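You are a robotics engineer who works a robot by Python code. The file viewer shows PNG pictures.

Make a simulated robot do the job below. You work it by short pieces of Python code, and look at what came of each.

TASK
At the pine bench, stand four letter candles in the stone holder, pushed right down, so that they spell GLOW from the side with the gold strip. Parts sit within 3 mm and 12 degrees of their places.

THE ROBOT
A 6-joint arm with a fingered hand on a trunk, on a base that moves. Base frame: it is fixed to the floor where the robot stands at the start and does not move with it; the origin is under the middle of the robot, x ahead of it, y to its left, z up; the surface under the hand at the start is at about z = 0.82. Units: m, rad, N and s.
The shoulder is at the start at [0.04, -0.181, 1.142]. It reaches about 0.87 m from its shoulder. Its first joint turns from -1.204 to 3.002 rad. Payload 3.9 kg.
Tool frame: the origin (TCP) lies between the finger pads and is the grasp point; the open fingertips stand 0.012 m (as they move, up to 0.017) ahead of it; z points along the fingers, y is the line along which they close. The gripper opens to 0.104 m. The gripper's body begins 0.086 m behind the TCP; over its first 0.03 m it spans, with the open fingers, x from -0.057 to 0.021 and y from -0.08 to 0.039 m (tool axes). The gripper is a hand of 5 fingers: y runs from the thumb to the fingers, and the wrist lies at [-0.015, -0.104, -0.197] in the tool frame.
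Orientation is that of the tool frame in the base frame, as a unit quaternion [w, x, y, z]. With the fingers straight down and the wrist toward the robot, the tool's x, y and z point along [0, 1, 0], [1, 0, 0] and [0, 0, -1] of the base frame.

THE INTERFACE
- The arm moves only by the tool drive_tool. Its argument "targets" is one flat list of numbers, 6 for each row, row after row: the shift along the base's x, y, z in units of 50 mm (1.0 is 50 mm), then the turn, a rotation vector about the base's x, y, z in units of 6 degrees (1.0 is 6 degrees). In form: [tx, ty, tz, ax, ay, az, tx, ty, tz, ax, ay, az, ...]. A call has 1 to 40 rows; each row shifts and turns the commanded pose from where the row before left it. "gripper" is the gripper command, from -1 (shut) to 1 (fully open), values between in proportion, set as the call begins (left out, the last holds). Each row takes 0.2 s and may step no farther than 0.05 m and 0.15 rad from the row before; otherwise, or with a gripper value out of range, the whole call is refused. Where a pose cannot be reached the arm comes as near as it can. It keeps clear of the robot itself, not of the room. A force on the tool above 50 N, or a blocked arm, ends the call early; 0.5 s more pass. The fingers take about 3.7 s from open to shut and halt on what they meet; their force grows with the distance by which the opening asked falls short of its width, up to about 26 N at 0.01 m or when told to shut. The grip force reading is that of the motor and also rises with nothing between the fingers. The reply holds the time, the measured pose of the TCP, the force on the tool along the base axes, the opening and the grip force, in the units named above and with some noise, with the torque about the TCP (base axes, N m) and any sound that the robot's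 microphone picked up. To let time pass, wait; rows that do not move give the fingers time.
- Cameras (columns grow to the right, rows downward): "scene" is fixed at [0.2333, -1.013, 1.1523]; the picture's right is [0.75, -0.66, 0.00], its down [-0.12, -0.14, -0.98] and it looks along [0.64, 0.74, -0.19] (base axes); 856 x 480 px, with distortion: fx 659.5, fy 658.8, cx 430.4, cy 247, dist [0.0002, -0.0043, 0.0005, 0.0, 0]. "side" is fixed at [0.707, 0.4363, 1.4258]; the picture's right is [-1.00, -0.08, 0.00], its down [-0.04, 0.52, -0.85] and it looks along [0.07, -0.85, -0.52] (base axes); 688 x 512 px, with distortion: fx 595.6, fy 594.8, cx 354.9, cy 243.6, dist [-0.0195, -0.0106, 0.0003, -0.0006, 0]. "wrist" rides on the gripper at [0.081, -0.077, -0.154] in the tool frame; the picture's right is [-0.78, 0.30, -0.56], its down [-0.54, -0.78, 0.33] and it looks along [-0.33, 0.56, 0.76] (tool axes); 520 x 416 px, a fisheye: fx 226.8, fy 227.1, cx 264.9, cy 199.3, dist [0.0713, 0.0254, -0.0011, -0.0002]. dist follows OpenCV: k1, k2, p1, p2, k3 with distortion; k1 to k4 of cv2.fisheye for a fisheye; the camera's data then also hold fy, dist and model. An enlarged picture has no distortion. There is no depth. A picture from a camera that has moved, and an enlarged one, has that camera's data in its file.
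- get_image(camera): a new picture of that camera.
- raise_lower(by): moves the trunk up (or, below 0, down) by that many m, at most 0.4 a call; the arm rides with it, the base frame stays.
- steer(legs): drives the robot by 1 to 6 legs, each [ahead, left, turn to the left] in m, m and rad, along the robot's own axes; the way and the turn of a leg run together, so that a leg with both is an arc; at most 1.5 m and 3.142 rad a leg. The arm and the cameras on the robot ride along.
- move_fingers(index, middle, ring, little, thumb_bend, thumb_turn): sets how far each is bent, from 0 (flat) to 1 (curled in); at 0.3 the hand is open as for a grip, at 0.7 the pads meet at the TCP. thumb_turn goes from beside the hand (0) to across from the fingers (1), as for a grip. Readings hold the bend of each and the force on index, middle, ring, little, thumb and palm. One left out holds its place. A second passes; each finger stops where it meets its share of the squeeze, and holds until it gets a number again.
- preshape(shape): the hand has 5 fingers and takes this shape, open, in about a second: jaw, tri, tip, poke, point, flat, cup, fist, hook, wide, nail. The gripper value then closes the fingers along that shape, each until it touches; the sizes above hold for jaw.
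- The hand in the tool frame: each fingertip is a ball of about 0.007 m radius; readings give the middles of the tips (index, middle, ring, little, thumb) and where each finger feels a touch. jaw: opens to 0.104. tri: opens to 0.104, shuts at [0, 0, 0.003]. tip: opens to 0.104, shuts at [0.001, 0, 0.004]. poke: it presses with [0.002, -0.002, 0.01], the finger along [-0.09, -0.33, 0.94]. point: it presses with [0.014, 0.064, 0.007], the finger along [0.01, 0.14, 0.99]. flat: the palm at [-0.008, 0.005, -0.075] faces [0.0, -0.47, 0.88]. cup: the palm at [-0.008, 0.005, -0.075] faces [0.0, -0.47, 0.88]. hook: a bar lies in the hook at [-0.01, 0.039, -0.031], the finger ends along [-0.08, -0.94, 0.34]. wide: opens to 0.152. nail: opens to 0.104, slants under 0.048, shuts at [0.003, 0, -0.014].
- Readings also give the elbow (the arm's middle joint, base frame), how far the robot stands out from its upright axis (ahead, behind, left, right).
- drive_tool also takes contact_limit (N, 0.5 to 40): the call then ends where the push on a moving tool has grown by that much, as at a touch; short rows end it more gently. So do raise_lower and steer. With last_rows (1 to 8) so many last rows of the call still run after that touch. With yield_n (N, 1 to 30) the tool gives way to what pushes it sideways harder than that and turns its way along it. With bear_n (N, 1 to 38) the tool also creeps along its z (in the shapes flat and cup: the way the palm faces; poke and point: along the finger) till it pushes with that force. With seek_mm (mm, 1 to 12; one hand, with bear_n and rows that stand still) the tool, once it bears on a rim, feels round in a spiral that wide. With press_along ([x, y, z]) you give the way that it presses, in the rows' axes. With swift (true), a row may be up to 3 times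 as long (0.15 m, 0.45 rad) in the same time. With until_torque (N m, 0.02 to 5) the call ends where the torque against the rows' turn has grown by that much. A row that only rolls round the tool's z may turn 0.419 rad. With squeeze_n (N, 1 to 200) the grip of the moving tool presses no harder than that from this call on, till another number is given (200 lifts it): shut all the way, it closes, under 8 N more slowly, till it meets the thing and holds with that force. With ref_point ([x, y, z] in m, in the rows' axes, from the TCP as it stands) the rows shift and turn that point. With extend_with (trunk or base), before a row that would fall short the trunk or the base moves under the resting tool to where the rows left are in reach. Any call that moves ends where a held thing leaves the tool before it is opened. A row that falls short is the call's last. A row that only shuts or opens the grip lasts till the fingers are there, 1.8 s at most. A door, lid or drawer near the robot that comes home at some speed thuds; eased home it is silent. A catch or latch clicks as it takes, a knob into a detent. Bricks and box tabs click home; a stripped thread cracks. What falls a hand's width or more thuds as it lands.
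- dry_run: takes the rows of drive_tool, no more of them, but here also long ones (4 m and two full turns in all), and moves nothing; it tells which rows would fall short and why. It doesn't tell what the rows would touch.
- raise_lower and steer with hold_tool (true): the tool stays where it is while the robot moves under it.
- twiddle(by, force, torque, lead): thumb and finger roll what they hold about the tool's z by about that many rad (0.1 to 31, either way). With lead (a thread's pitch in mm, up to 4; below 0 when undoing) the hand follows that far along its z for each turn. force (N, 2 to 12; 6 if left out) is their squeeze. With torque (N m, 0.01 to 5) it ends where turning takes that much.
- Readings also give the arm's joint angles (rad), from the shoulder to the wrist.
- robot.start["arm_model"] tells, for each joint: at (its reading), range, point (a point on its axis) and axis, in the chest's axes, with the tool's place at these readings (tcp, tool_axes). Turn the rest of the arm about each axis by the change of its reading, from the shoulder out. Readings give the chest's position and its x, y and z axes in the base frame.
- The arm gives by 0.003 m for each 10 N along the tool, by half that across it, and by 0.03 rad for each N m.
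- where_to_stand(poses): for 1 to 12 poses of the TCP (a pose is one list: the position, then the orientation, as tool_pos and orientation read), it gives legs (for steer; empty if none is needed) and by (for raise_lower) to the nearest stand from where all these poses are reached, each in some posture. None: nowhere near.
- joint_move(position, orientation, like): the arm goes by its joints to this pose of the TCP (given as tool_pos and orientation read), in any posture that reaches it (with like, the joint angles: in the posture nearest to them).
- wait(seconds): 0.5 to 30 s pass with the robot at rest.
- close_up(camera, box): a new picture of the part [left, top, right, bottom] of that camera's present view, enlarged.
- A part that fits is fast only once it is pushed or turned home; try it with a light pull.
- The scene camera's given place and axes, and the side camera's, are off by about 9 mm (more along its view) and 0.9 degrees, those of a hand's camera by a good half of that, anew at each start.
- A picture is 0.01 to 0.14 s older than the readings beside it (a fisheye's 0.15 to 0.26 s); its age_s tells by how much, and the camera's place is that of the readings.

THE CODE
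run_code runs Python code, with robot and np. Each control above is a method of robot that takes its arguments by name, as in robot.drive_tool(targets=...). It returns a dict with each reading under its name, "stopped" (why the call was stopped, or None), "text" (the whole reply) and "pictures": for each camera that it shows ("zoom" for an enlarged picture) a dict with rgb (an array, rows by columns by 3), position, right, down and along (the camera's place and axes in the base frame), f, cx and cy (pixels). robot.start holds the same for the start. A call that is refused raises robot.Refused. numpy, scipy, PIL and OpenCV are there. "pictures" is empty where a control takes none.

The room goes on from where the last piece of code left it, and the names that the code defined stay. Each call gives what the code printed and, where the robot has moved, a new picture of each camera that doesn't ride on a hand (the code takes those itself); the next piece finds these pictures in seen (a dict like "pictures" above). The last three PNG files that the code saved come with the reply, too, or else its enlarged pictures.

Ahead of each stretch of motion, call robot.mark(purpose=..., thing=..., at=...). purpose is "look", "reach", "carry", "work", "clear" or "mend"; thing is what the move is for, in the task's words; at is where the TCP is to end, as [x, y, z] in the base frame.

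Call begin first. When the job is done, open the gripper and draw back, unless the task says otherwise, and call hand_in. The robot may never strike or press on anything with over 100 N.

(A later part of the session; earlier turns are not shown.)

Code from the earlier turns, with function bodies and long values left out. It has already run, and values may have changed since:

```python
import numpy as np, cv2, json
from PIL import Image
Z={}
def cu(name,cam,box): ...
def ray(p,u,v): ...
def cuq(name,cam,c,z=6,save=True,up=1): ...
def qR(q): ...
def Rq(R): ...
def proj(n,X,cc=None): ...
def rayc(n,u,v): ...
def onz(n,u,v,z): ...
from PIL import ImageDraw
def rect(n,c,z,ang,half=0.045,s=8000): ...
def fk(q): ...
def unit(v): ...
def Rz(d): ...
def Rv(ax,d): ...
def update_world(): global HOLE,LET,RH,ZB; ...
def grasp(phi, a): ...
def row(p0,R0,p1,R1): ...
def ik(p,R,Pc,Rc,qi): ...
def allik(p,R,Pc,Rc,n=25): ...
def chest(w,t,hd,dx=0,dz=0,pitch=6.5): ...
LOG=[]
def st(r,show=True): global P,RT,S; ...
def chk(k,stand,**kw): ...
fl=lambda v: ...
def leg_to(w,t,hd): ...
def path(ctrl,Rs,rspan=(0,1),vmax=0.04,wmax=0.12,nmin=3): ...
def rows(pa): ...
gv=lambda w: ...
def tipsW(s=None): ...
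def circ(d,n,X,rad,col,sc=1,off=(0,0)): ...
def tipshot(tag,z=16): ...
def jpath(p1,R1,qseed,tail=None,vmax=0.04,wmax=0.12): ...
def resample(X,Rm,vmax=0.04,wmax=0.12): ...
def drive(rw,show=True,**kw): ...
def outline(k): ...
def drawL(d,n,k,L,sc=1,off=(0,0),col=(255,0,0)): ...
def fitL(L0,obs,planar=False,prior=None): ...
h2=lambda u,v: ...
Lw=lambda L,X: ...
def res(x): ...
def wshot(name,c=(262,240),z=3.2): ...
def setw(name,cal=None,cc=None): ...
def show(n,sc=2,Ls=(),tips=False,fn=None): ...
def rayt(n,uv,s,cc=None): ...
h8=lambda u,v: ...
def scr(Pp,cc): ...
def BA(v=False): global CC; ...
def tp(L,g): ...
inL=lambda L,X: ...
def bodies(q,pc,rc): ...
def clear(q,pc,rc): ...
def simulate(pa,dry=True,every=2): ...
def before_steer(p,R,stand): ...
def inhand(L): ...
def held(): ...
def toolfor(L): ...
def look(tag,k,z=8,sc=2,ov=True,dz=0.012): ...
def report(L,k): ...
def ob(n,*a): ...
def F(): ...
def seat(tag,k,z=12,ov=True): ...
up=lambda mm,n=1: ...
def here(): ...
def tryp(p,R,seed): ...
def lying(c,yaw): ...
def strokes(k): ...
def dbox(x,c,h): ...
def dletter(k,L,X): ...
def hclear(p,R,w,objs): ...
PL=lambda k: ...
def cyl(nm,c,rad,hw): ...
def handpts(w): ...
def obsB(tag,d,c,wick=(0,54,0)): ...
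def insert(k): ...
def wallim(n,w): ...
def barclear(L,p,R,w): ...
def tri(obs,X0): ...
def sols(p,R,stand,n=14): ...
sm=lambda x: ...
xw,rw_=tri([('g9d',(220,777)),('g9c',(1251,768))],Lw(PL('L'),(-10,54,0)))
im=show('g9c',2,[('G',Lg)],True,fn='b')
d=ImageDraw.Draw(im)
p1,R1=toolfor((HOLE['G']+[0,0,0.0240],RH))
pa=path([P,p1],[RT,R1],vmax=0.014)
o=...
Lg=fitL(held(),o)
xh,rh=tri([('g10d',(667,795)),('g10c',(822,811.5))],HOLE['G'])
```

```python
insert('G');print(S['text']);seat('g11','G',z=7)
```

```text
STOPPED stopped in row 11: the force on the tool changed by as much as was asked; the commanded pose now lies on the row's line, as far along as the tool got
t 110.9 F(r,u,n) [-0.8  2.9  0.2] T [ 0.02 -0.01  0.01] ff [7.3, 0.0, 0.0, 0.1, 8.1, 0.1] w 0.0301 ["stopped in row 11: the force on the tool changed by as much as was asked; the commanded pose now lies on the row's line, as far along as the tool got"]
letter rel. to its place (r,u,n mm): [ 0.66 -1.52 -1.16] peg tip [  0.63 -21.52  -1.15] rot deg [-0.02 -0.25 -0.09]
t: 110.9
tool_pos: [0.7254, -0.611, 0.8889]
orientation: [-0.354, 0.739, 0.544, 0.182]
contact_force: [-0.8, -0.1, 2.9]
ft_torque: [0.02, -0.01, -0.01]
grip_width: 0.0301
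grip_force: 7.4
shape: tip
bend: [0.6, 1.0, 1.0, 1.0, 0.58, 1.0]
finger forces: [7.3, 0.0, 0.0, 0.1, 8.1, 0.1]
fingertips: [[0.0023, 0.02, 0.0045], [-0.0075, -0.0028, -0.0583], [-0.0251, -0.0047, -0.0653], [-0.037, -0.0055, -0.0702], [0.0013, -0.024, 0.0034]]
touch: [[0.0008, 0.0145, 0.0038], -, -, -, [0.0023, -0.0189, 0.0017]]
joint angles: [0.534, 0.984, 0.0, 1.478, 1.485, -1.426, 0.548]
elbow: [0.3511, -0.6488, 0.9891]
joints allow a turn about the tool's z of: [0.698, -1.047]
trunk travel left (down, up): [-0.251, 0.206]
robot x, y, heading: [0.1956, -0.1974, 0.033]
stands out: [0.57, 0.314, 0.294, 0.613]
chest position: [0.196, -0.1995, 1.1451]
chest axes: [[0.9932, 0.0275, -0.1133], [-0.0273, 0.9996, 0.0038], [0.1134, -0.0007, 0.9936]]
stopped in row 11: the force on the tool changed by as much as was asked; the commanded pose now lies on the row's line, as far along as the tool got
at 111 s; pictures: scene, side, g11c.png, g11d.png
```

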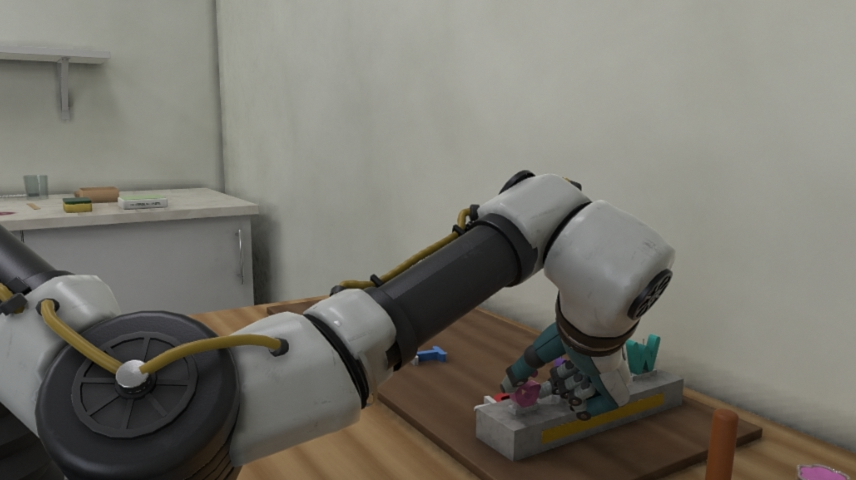

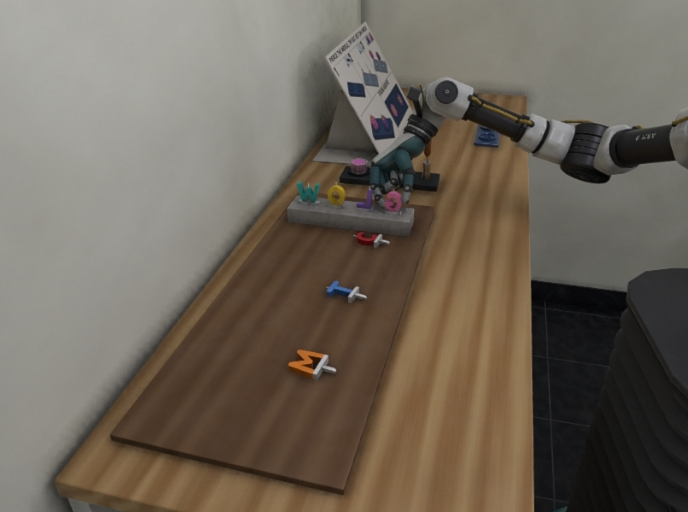

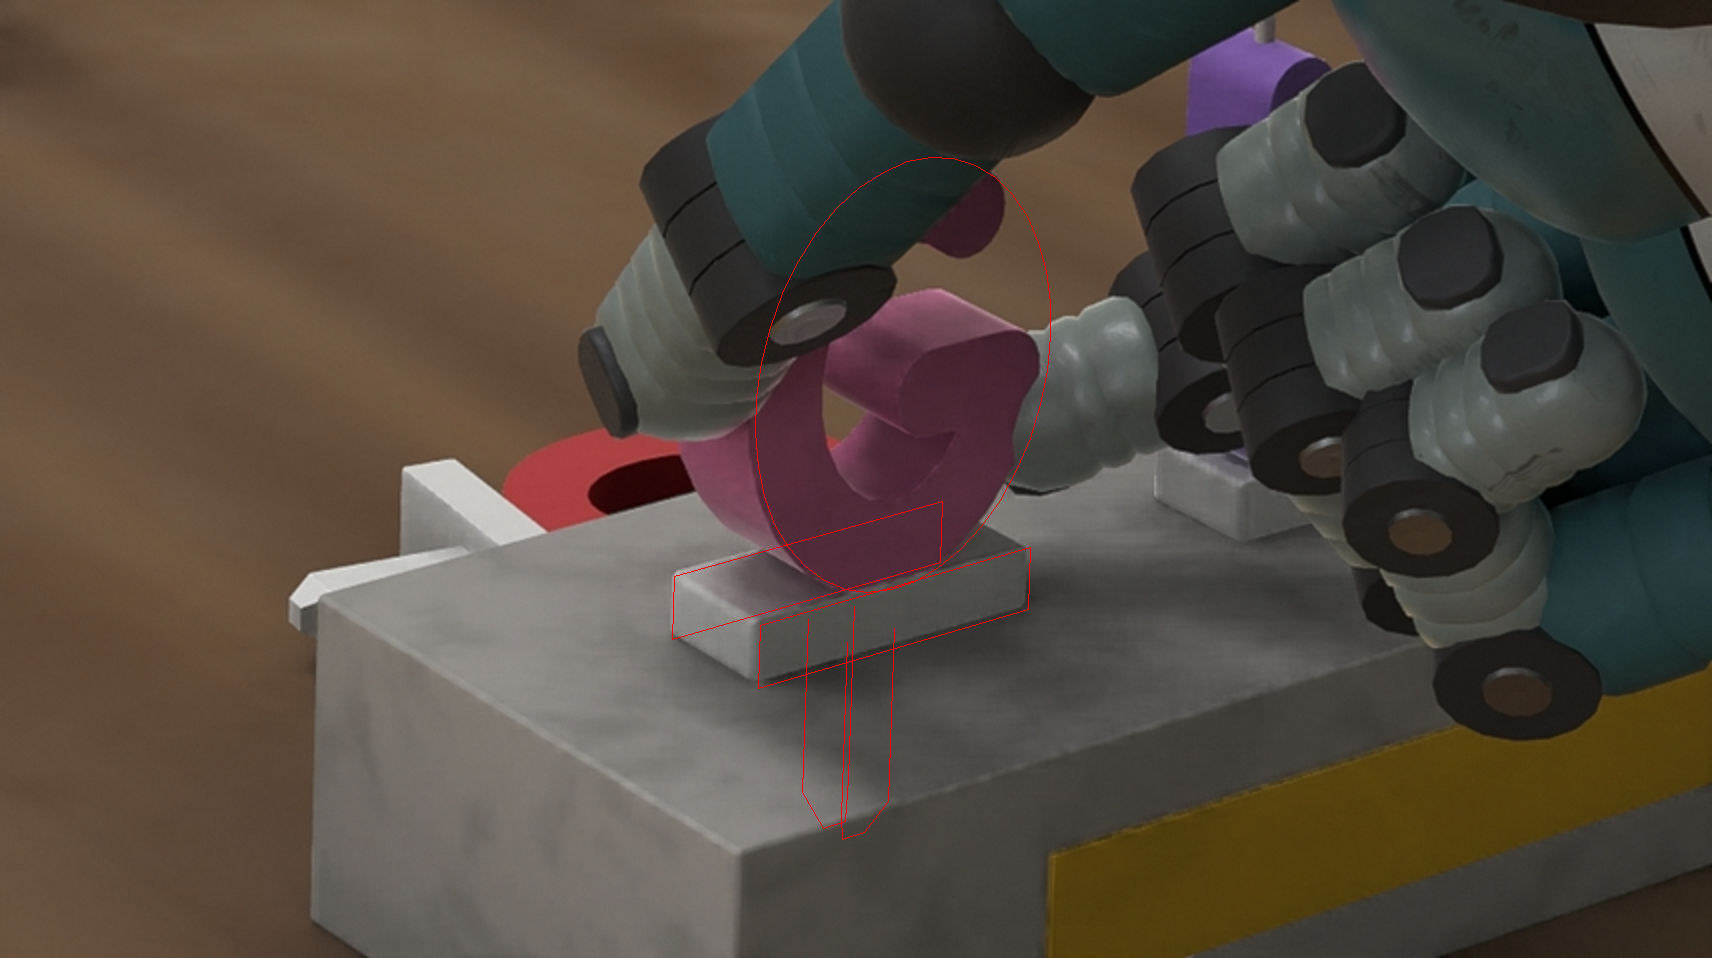

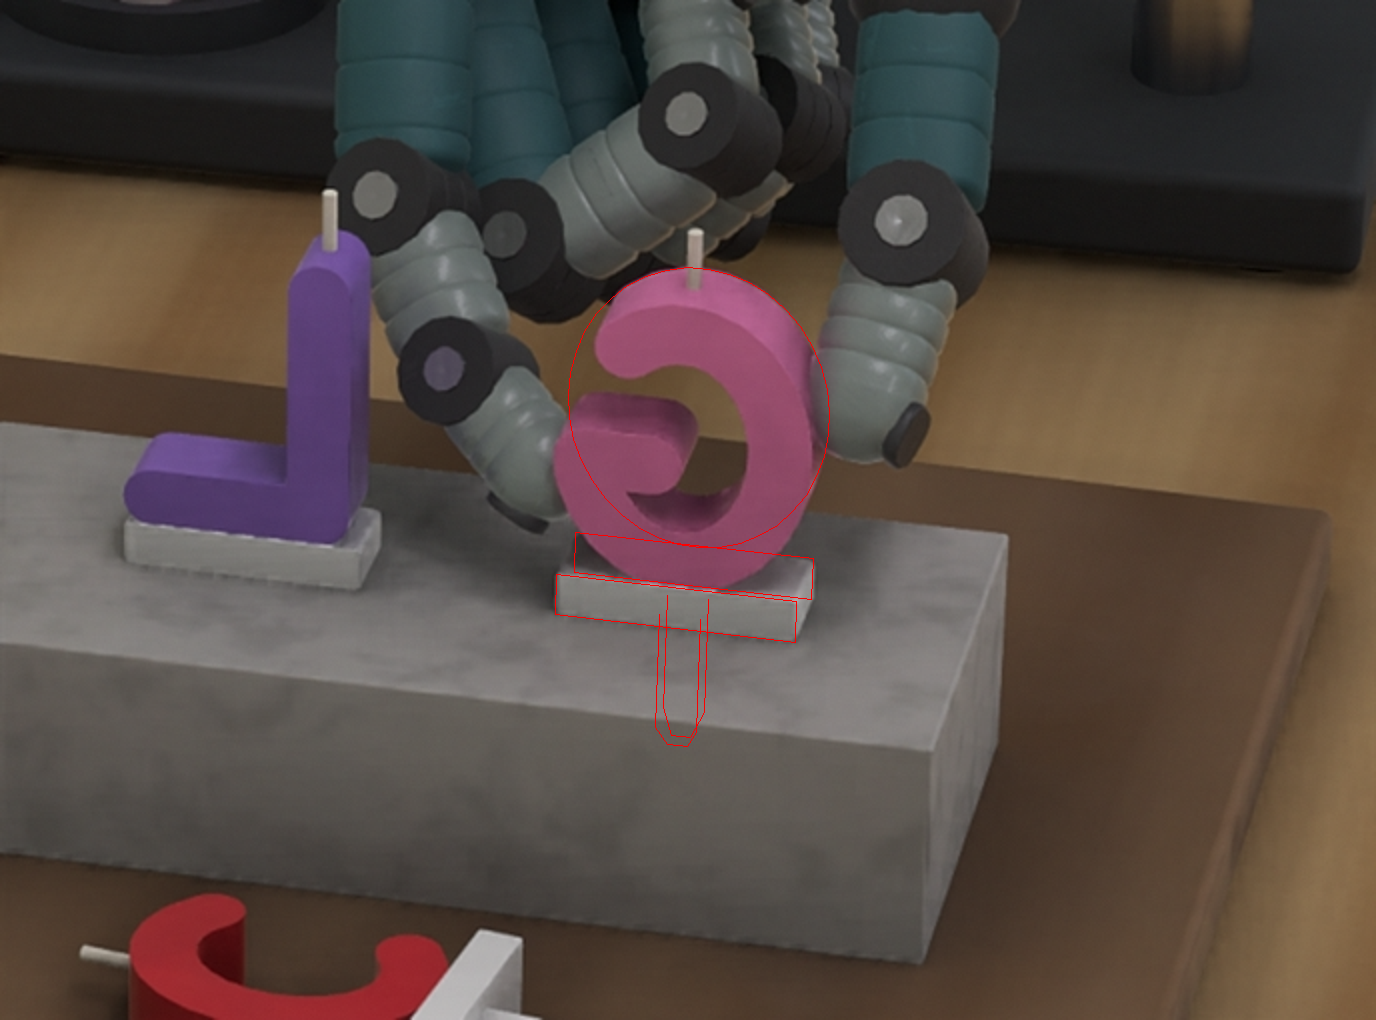

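```python
off=RH@np.array([-0.002,-0.0015,0.0025])   # true hand relative to the reading, as the pictures show
Lact=fitL(PL('G'),obsB('g11',[(555,616),(556,575),(795,643),(797,601),None,(696,231)],[(1027,604),(1029,545),(755,682),(757,621),(672,637),None]));report(Lact,'G')
print([inL(Lact,x).round(1) for x in tipsW()[[0,4]]])
ctrl=[P+RH@np.array(v)/1000 for v in [(-0.5,2,1),(-0.5,7,22),(-2,45,30),(-12,110,5)]]
paO=path(ctrl,[RT,RT],vmax=0.02)
for p_ in paO[0]:
    print(((p_-P)@RH*1000).round(0),{k:v for k,v in hclear(p_+RH@[-0.001,0,0],RT,0.0395,{'L':PL('L'),'G':PL('G')}).items() if k in 'LG'})
simulate(paO,dry=False)
```

```text
fit [0.0001 0.0004 0.0002 0.0034 0.0007 0.0001] res mm [ 0.02 -0.15  0.03 -0.12 -0.06 -0.14 -0.11  0.   -0.03  0.23 -0.14  0.18 -0.07 -0.09  0.09  0.24  0.12  0.03 -0.16 -0.21]
letter rel. to its place (r,u,n mm): [ 0.02  0.22 -0.39] peg tip [ -0.01 -19.78  -0.46] rot deg [ 0.19  0.01 -0.07]
[array([20.4, 17.7, -1.1]), array([-21.2,  32.1,  -0.1])]
[-1.  2.  1.] {'L': (1.9, 'iDIP'), 'G': (1.5, 'thumb')}
[-1.  4.  7.] {'L': (4.1, 'iDIP'), 'G': (2.0, 'thumb')}
[-1. 11. 18.] {'L': (13.1, 'iDIP'), 'G': (7.2, 'index')}
[-1. 26. 26.] {'L': (19.5, 'inail'), 'G': (15.6, 'index')}
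[-3. 43. 26.] {'L': (22.6, 'inail'), 'G': (21.2, 'index')}
[-5. 60. 22.] {'L': (29.6, 'inail'), 'G': (28.7, 'index')}
[-7. 76. 17.] {'L': (39.6, 'inail'), 'G': (37.3, 'index')}
[-9. 92. 12.] {'L': (53.0, 'inail'), 'G': (49.3, 'inail')}
[-11. 104.   7.] {'L': (64.2, 'inail'), 'G': (59.8, 'inail')}
[-12. 110.   5.] {'L': (69.6, 'inail'), 'G': (65.0, 'inail')}
0 True [ 0.725 -0.612  0.891] [ 0.55  0.98  1.45  1.49 -1.44  0.53] {'awl': (0.07, 'flange'), 'wall': (0.207, 'palm'), 'bench': (0.061, 'palm')}
2 True [ 0.722 -0.628  0.899] [ 0.58  1.    1.4   1.51 -1.46  0.5 ] {'awl': (0.061, 'flange'), 'wall': (0.207, 'palm'), 'bench': (0.069, 'palm')}
4 True [ 0.719 -0.636  0.932] [ 0.62  1.04  1.41  1.54 -1.51  0.53] {'awl': (0.074, 'flange'), 'wall': (0.209, 'palm'), 'bench': (0.101, 'palm')}
6 True [ 0.716 -0.627  0.965] [ 0.65  1.08  1.47  1.57 -1.54  0.6 ] {'awl': (0.103, 'flange'), 'wall': (0.213, 'palm'), 'bench': (0.113, 'elbow')}
8 True [ 0.713 -0.616  0.993] [ 0.69  1.1   1.53  1.58 -1.57  0.67] {'awl': (0.13, 'flange'), 'wall': (0.218, 'palm'), 'bench': (0.121, 'elbow')}
9 True [ 0.713 -0.614  0.999] [ 0.69  1.1   1.54  1.59 -1.58  0.69] {'awl': (0.136, 'flange'), 'wall': (0.219, 'palm'), 'bench': (0.122, 'elbow')}
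at 111 s; pictures: none, as the robot has not moved
```

```python
robot.mark(purpose='clear',thing='letter candle G',at=fl(ctrl[-1]))
dv=RH@np.array([-0.5,1.5,1])/1000
drive((list(dv/0.05/3)+[0,0,0])*3+[0]*6,show=False,gripper=gv(0.0395));F()
if max(S['finger forces'])<0.6 and S['grip_width']>0.037:
    drive(rows(paO),show=False);F()
seat('g12','G',z=7)
```

```text
t 112.6 F(r,u,n) [ 0.2 -0.5 -0.5] T [-0.02  0.    0.02] ff [0.1, 0.1, 0.0, 0.1, 0.0, 0.0] w 0.0396 []
t 114.8 F(r,u,n) [ 0.7  0.3 -0. ] T [-0.04  0.    0.01] ff [0.0, 0.0, 0.0, 0.0, 0.1, 0.0] w 0.0396 []
at 115 s; pictures: scene, side, g12c.png, g12d.png
```

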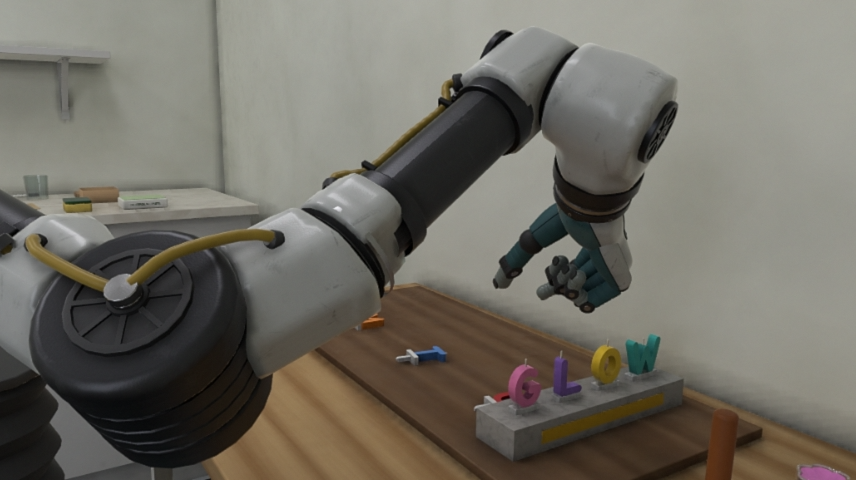

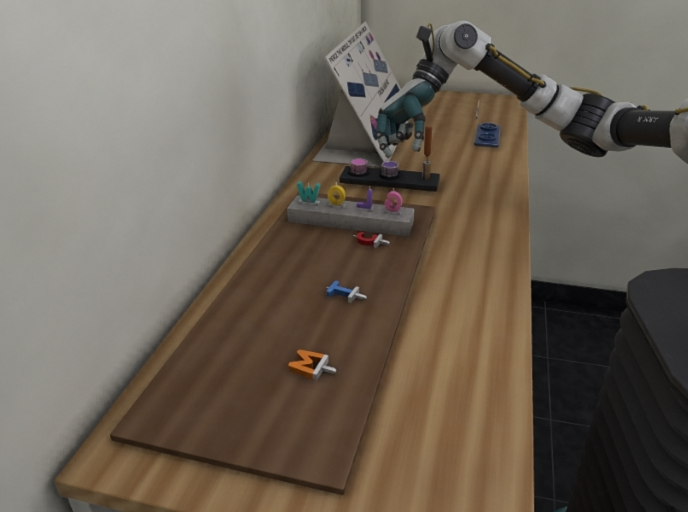

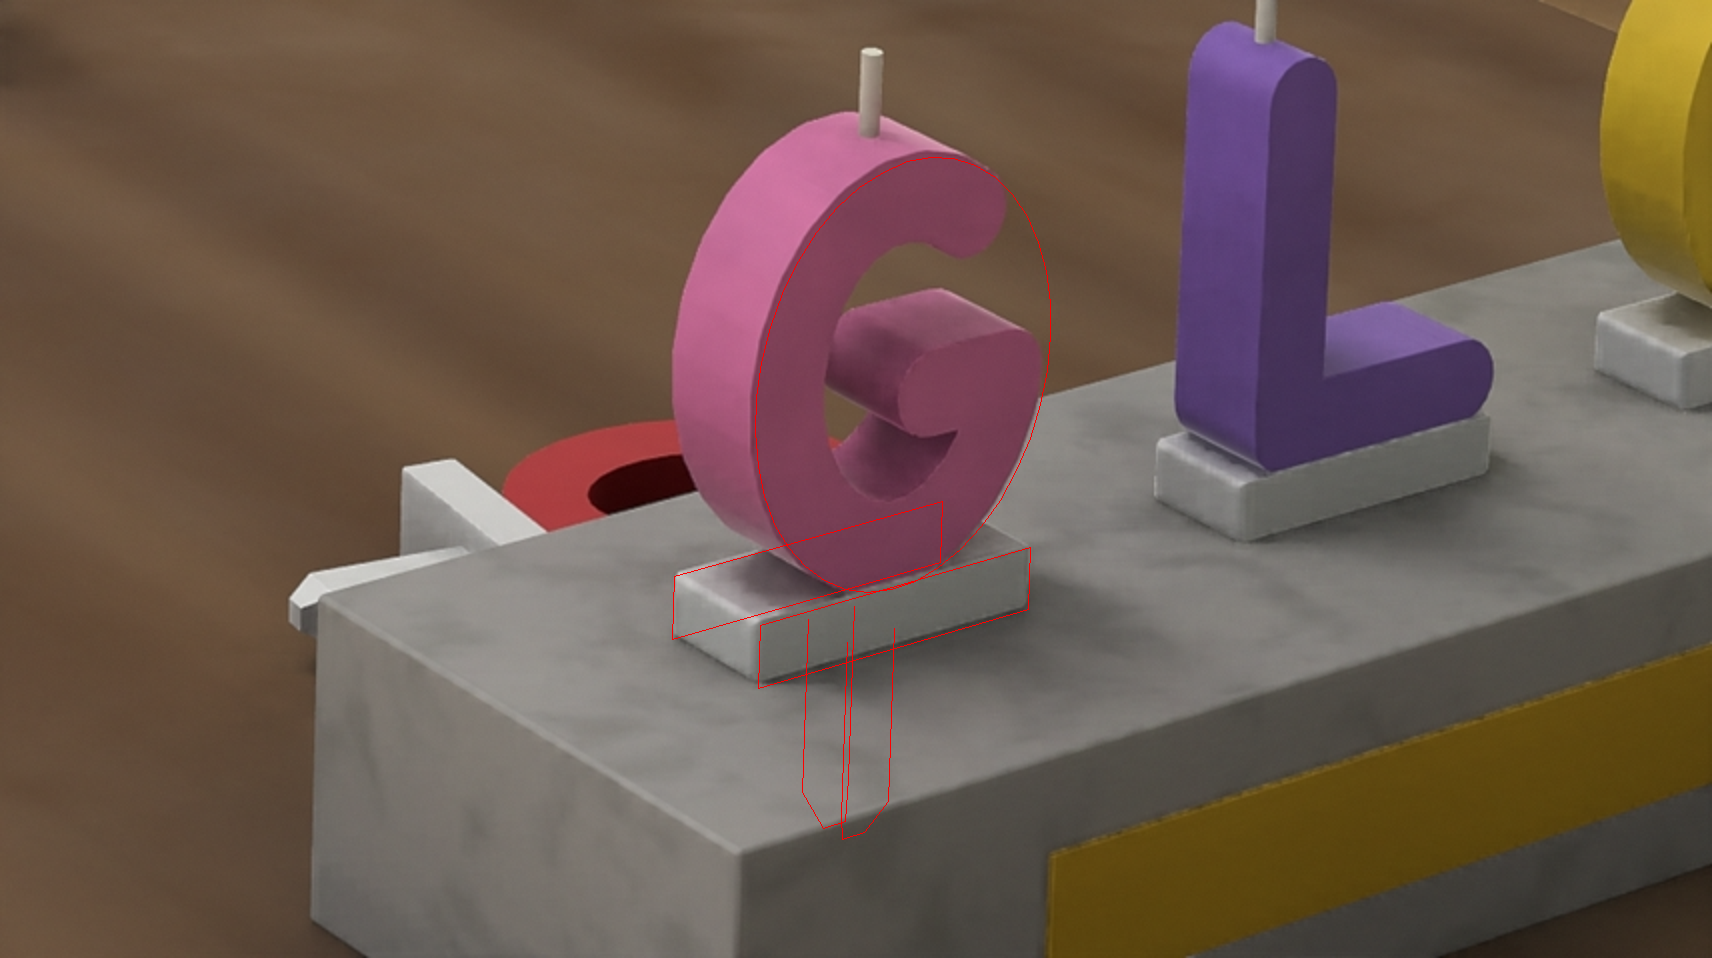

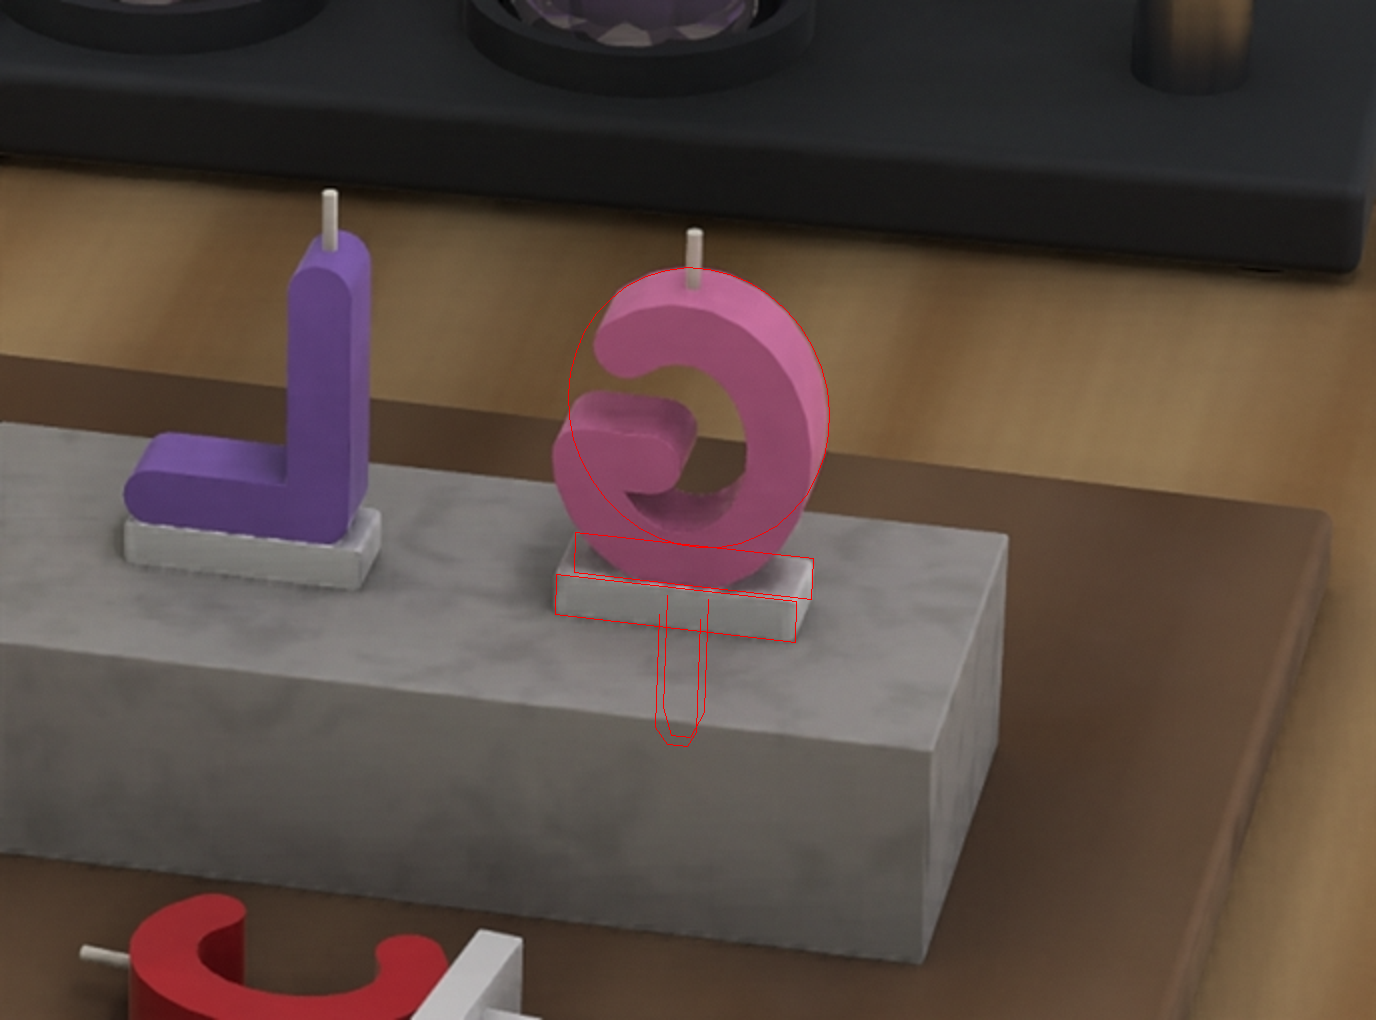

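```python
ims={'scene':[],'side':[]}
for k in 'GLOW':
    for cam,z in (('scene',16),('side',24)):
        n='f'+k+cam;cuq(n,cam,proj(cam,Lw(PL(k),(0,3,0))),z=z,save=False)
        im=Image.fromarray(Z[n]['rgb']).copy();d=ImageDraw.Draw(im);hw=20.8 if k=='W' else 15.8
        for X in [(sx*hw,0,sn*6) for sx in(-1,1) for sn in(-1,1)]:
            u=proj(n,Lw(PL(k),X));d.ellipse([u[0]-2,u[1]-2,u[0]+2,u[1]+2],fill=(255,0,0))
        ims[cam].append(np.array(im))
for cam in ims:
    a=ims[cam];Image.fromarray(np.vstack([np.hstack(a[:2]),np.hstack(a[2:])])).save('fin_'+cam+'.png')
cuq('all','scene',proj('scene',(HOLE['G']+HOLE['W'])/2+[0,0,0.008]),z=3.3,up=2)
print([l['text'] for l in LOG if 'click' in l['text'] or 'thud' in l['text'] or 'sound' in l['text'] or 'crack' in l['text']])
```

```text
[]
at 115 s; pictures: fin_scene.png, fin_side.png, all.png
```

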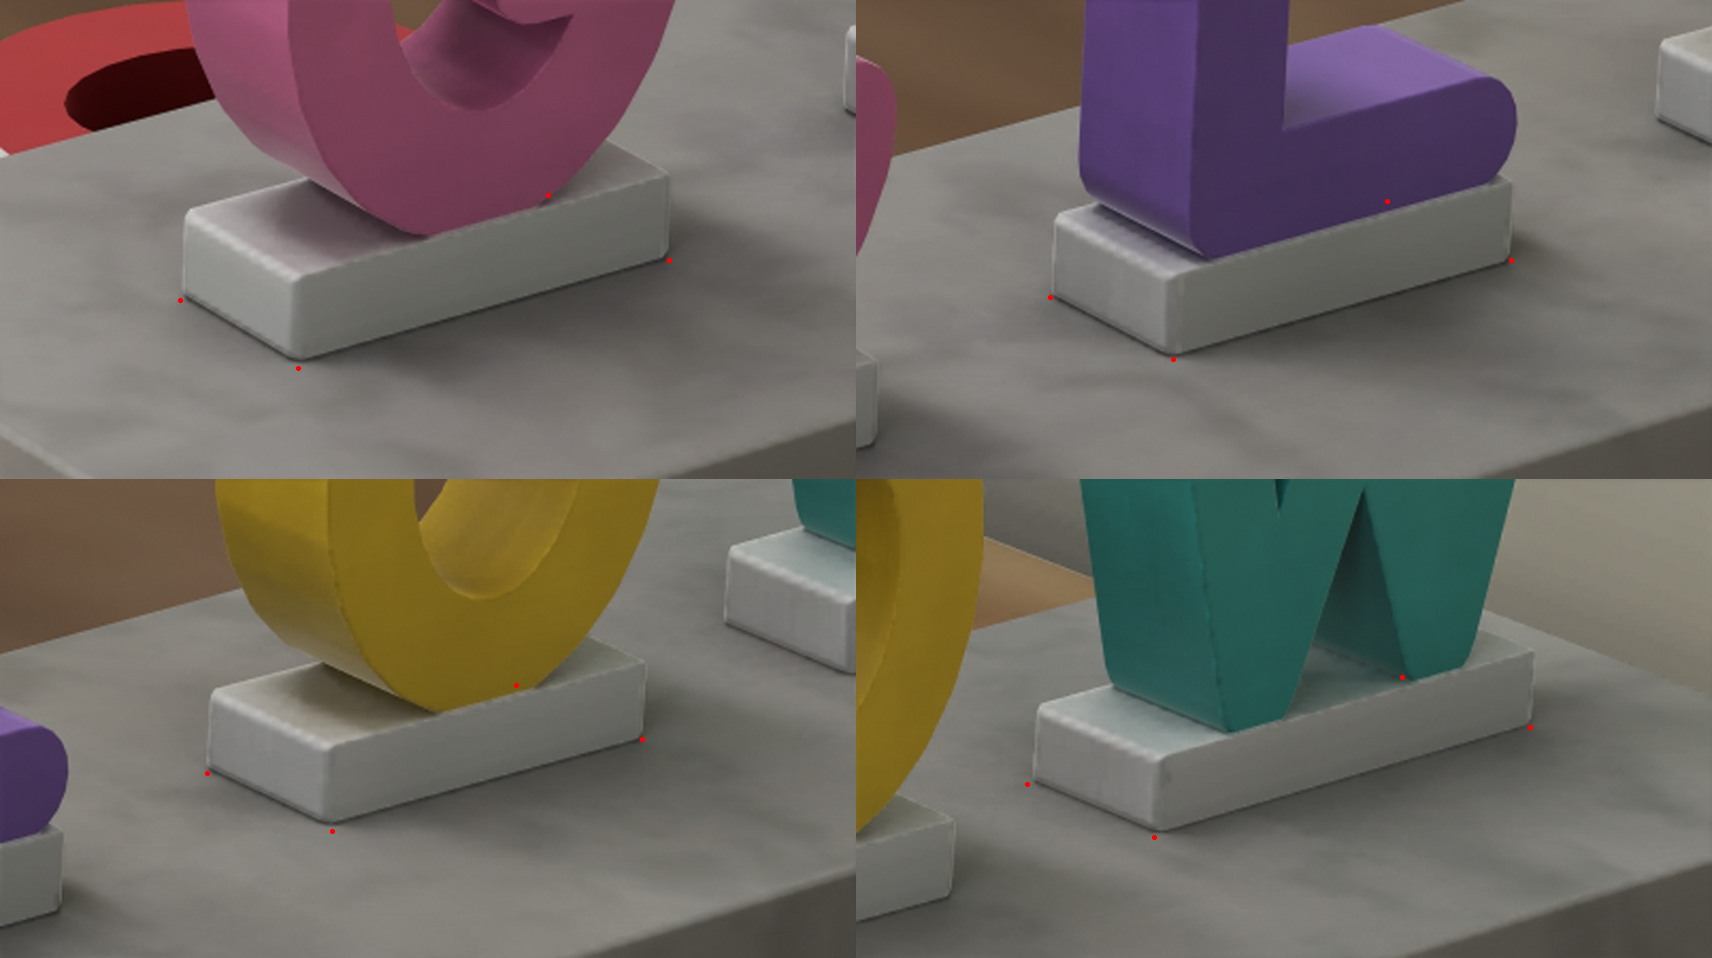

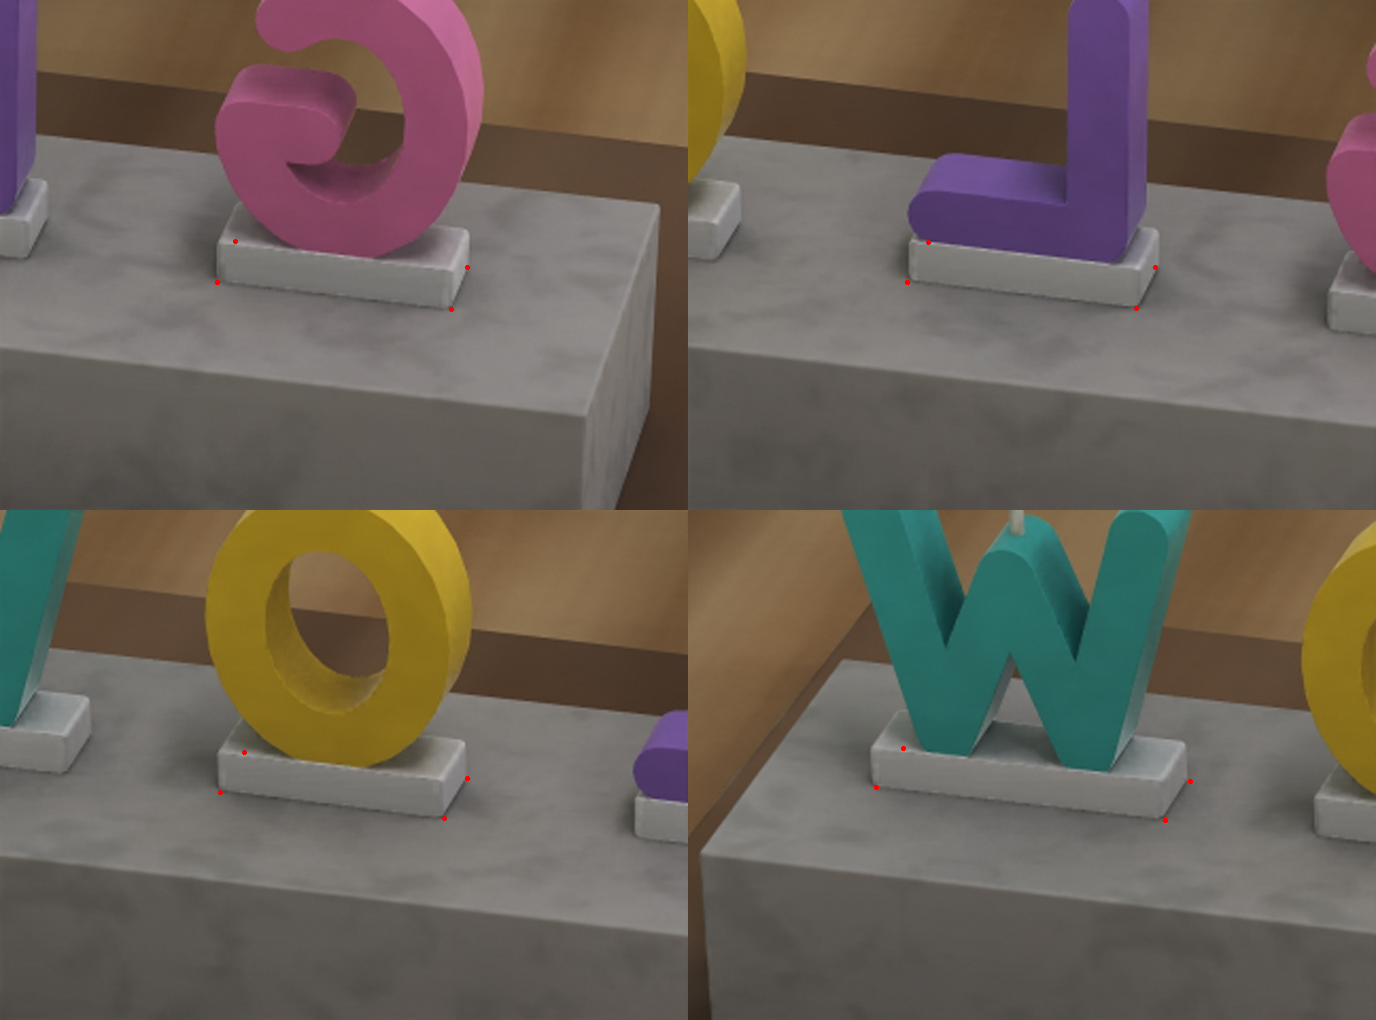

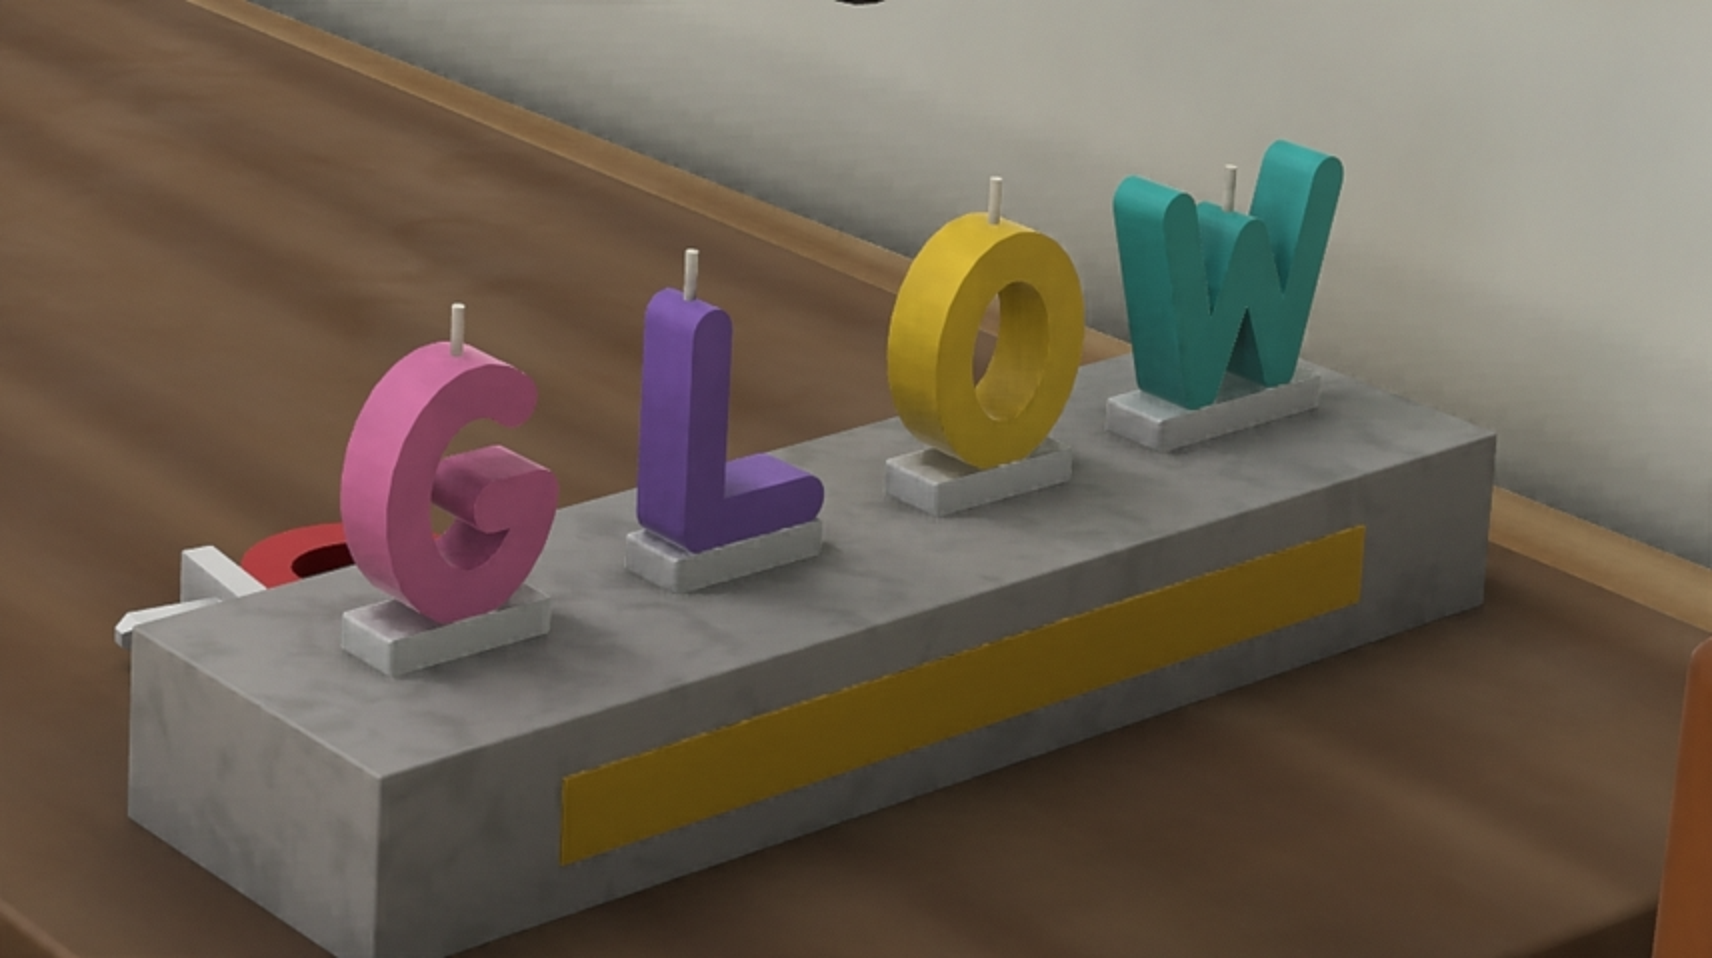

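```python
pe=P+np.array([-0.05,0.03,0.05])
pa=path([P,pe],[RT,RT],vmax=0.014);simulate(pa,every=3)
robot.mark(purpose='clear',thing='letter candles in the stone holder',at=fl(pe))
drive(rows(pa),show=False,gripper=1);F()
A=[]
for cam in('side','scene'):
    a=robot.start['pictures'][cam]['rgb'];b=robot.get_image(camera=cam)['pictures'][cam]['rgb']
    Image.fromarray(np.hstack([a,b])).save('cmp_'+cam+'.png')
```

```text
0 True [ 0.712 -0.613  0.997] [ 0.68  1.11  1.55  1.59 -1.57  0.69] {'awl': (0.136, 'flange'), 'wall': (0.22, 'palm'), 'bench': (0.123, 'elbow')}
3 True [ 0.695 -0.603  1.014] [ 0.6   1.23  1.65  1.71 -1.48  0.75] {'awl': (0.148, 'palm'), 'wall': (0.238, 'palm'), 'bench': (0.151, 'elbow')}
6 True [ 0.671 -0.589  1.039] [ 0.42  1.5   1.76  1.95 -1.26  0.77] {'awl': (0.166, 'palm'), 'wall': (0.264, 'palm'), 'bench': (0.208, 'palm')}
7 False [ 0.665 -0.585  1.045] [ 0.26  1.7   1.77  2.15 -1.09  0.68] {'awl': (0.172, 'palm'), 'wall': (0.271, 'palm'), 'bench': (0.215, 'palm')}
8 False [ 0.662 -0.583  1.047] [ 0.27  1.7   1.77  2.15 -1.1   0.69] {'awl': (0.175, 'palm'), 'wall': (0.272, 'palm'), 'bench': (0.217, 'palm')}
would fall short: row 8 (row 8: the arm can't take that pose from this posture; short by 0.003 m and 0.0 rad; another posture of the arm reaches the last pose; with extend_with the robot looks for a place from which the rows are in reach)
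t 117.6 F(r,u,n) [0.3 0.  0.7] T [ 0.02  0.04 -0.02] ff [0.1, 0.1, 0.0, 0.1, 0.1, 0.0] w 0.1027 ["out of reach, approached as far as the arm can: row 8 (row 8: the arm can't take that pose from this posture; short by 0.003 m and 0.0 rad)"]
at 118 s; pictures: scene, side, cmp_side.png, cmp_scene.png
```

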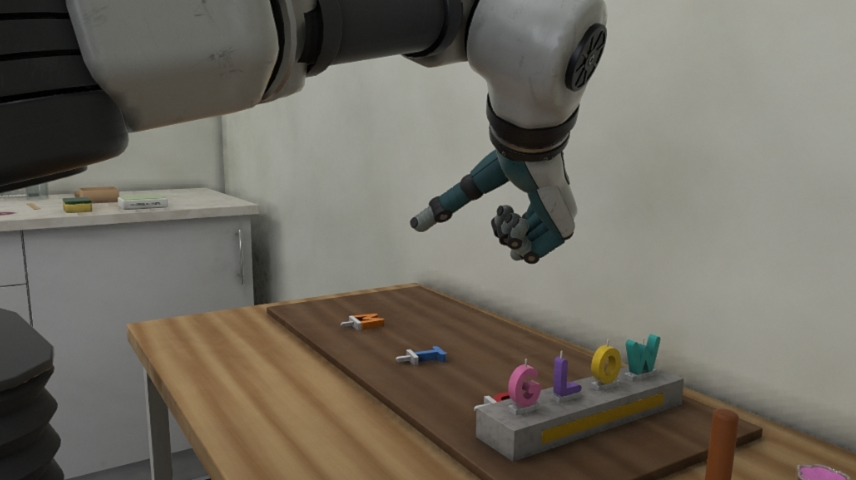

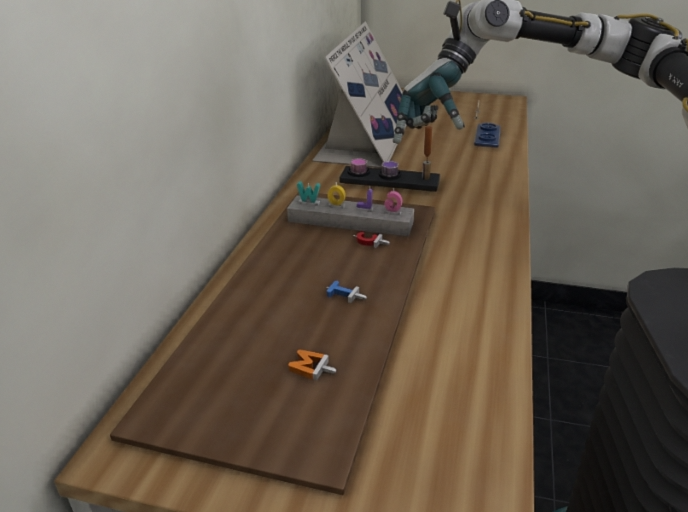

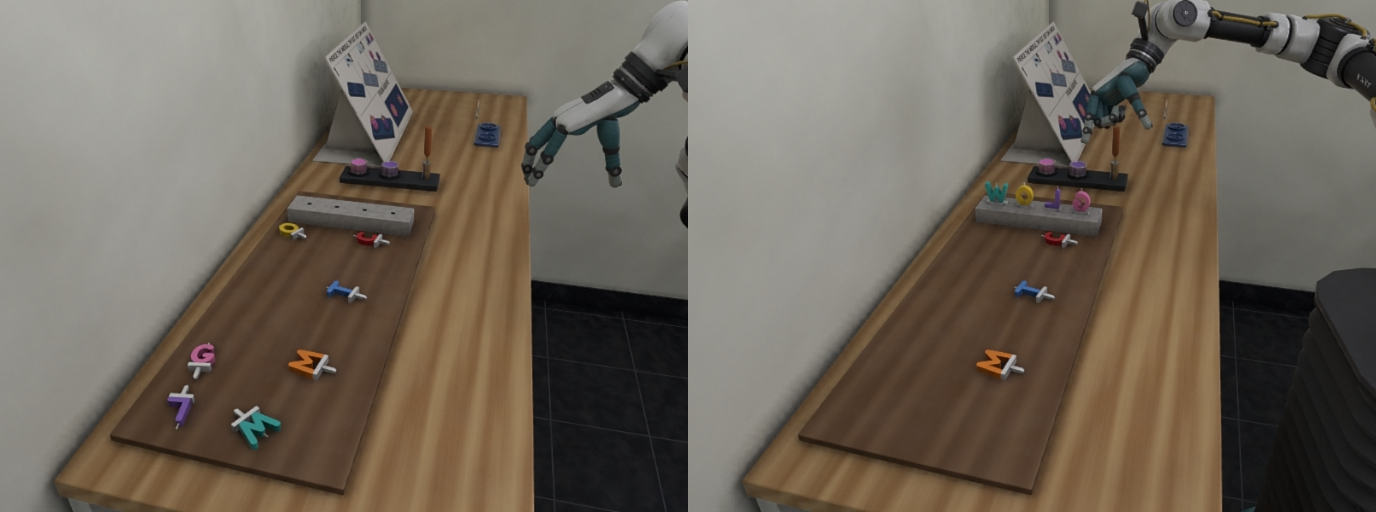

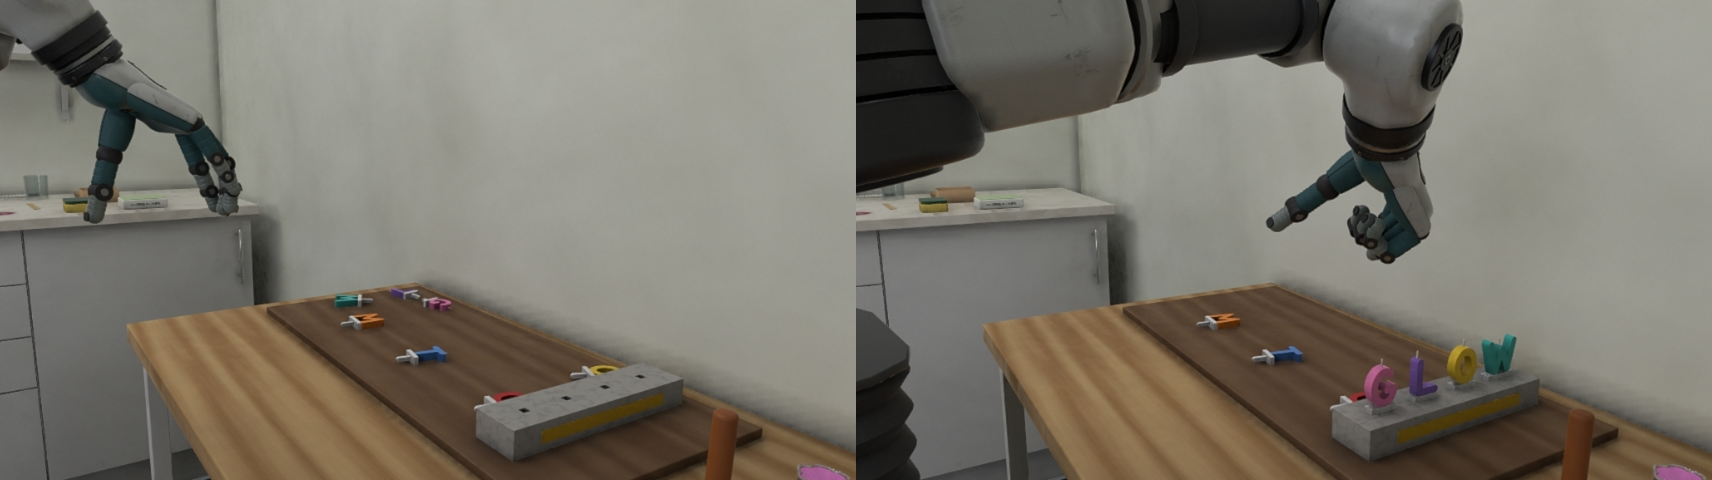

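Request:
hand_in()

```text
Handed in.
```

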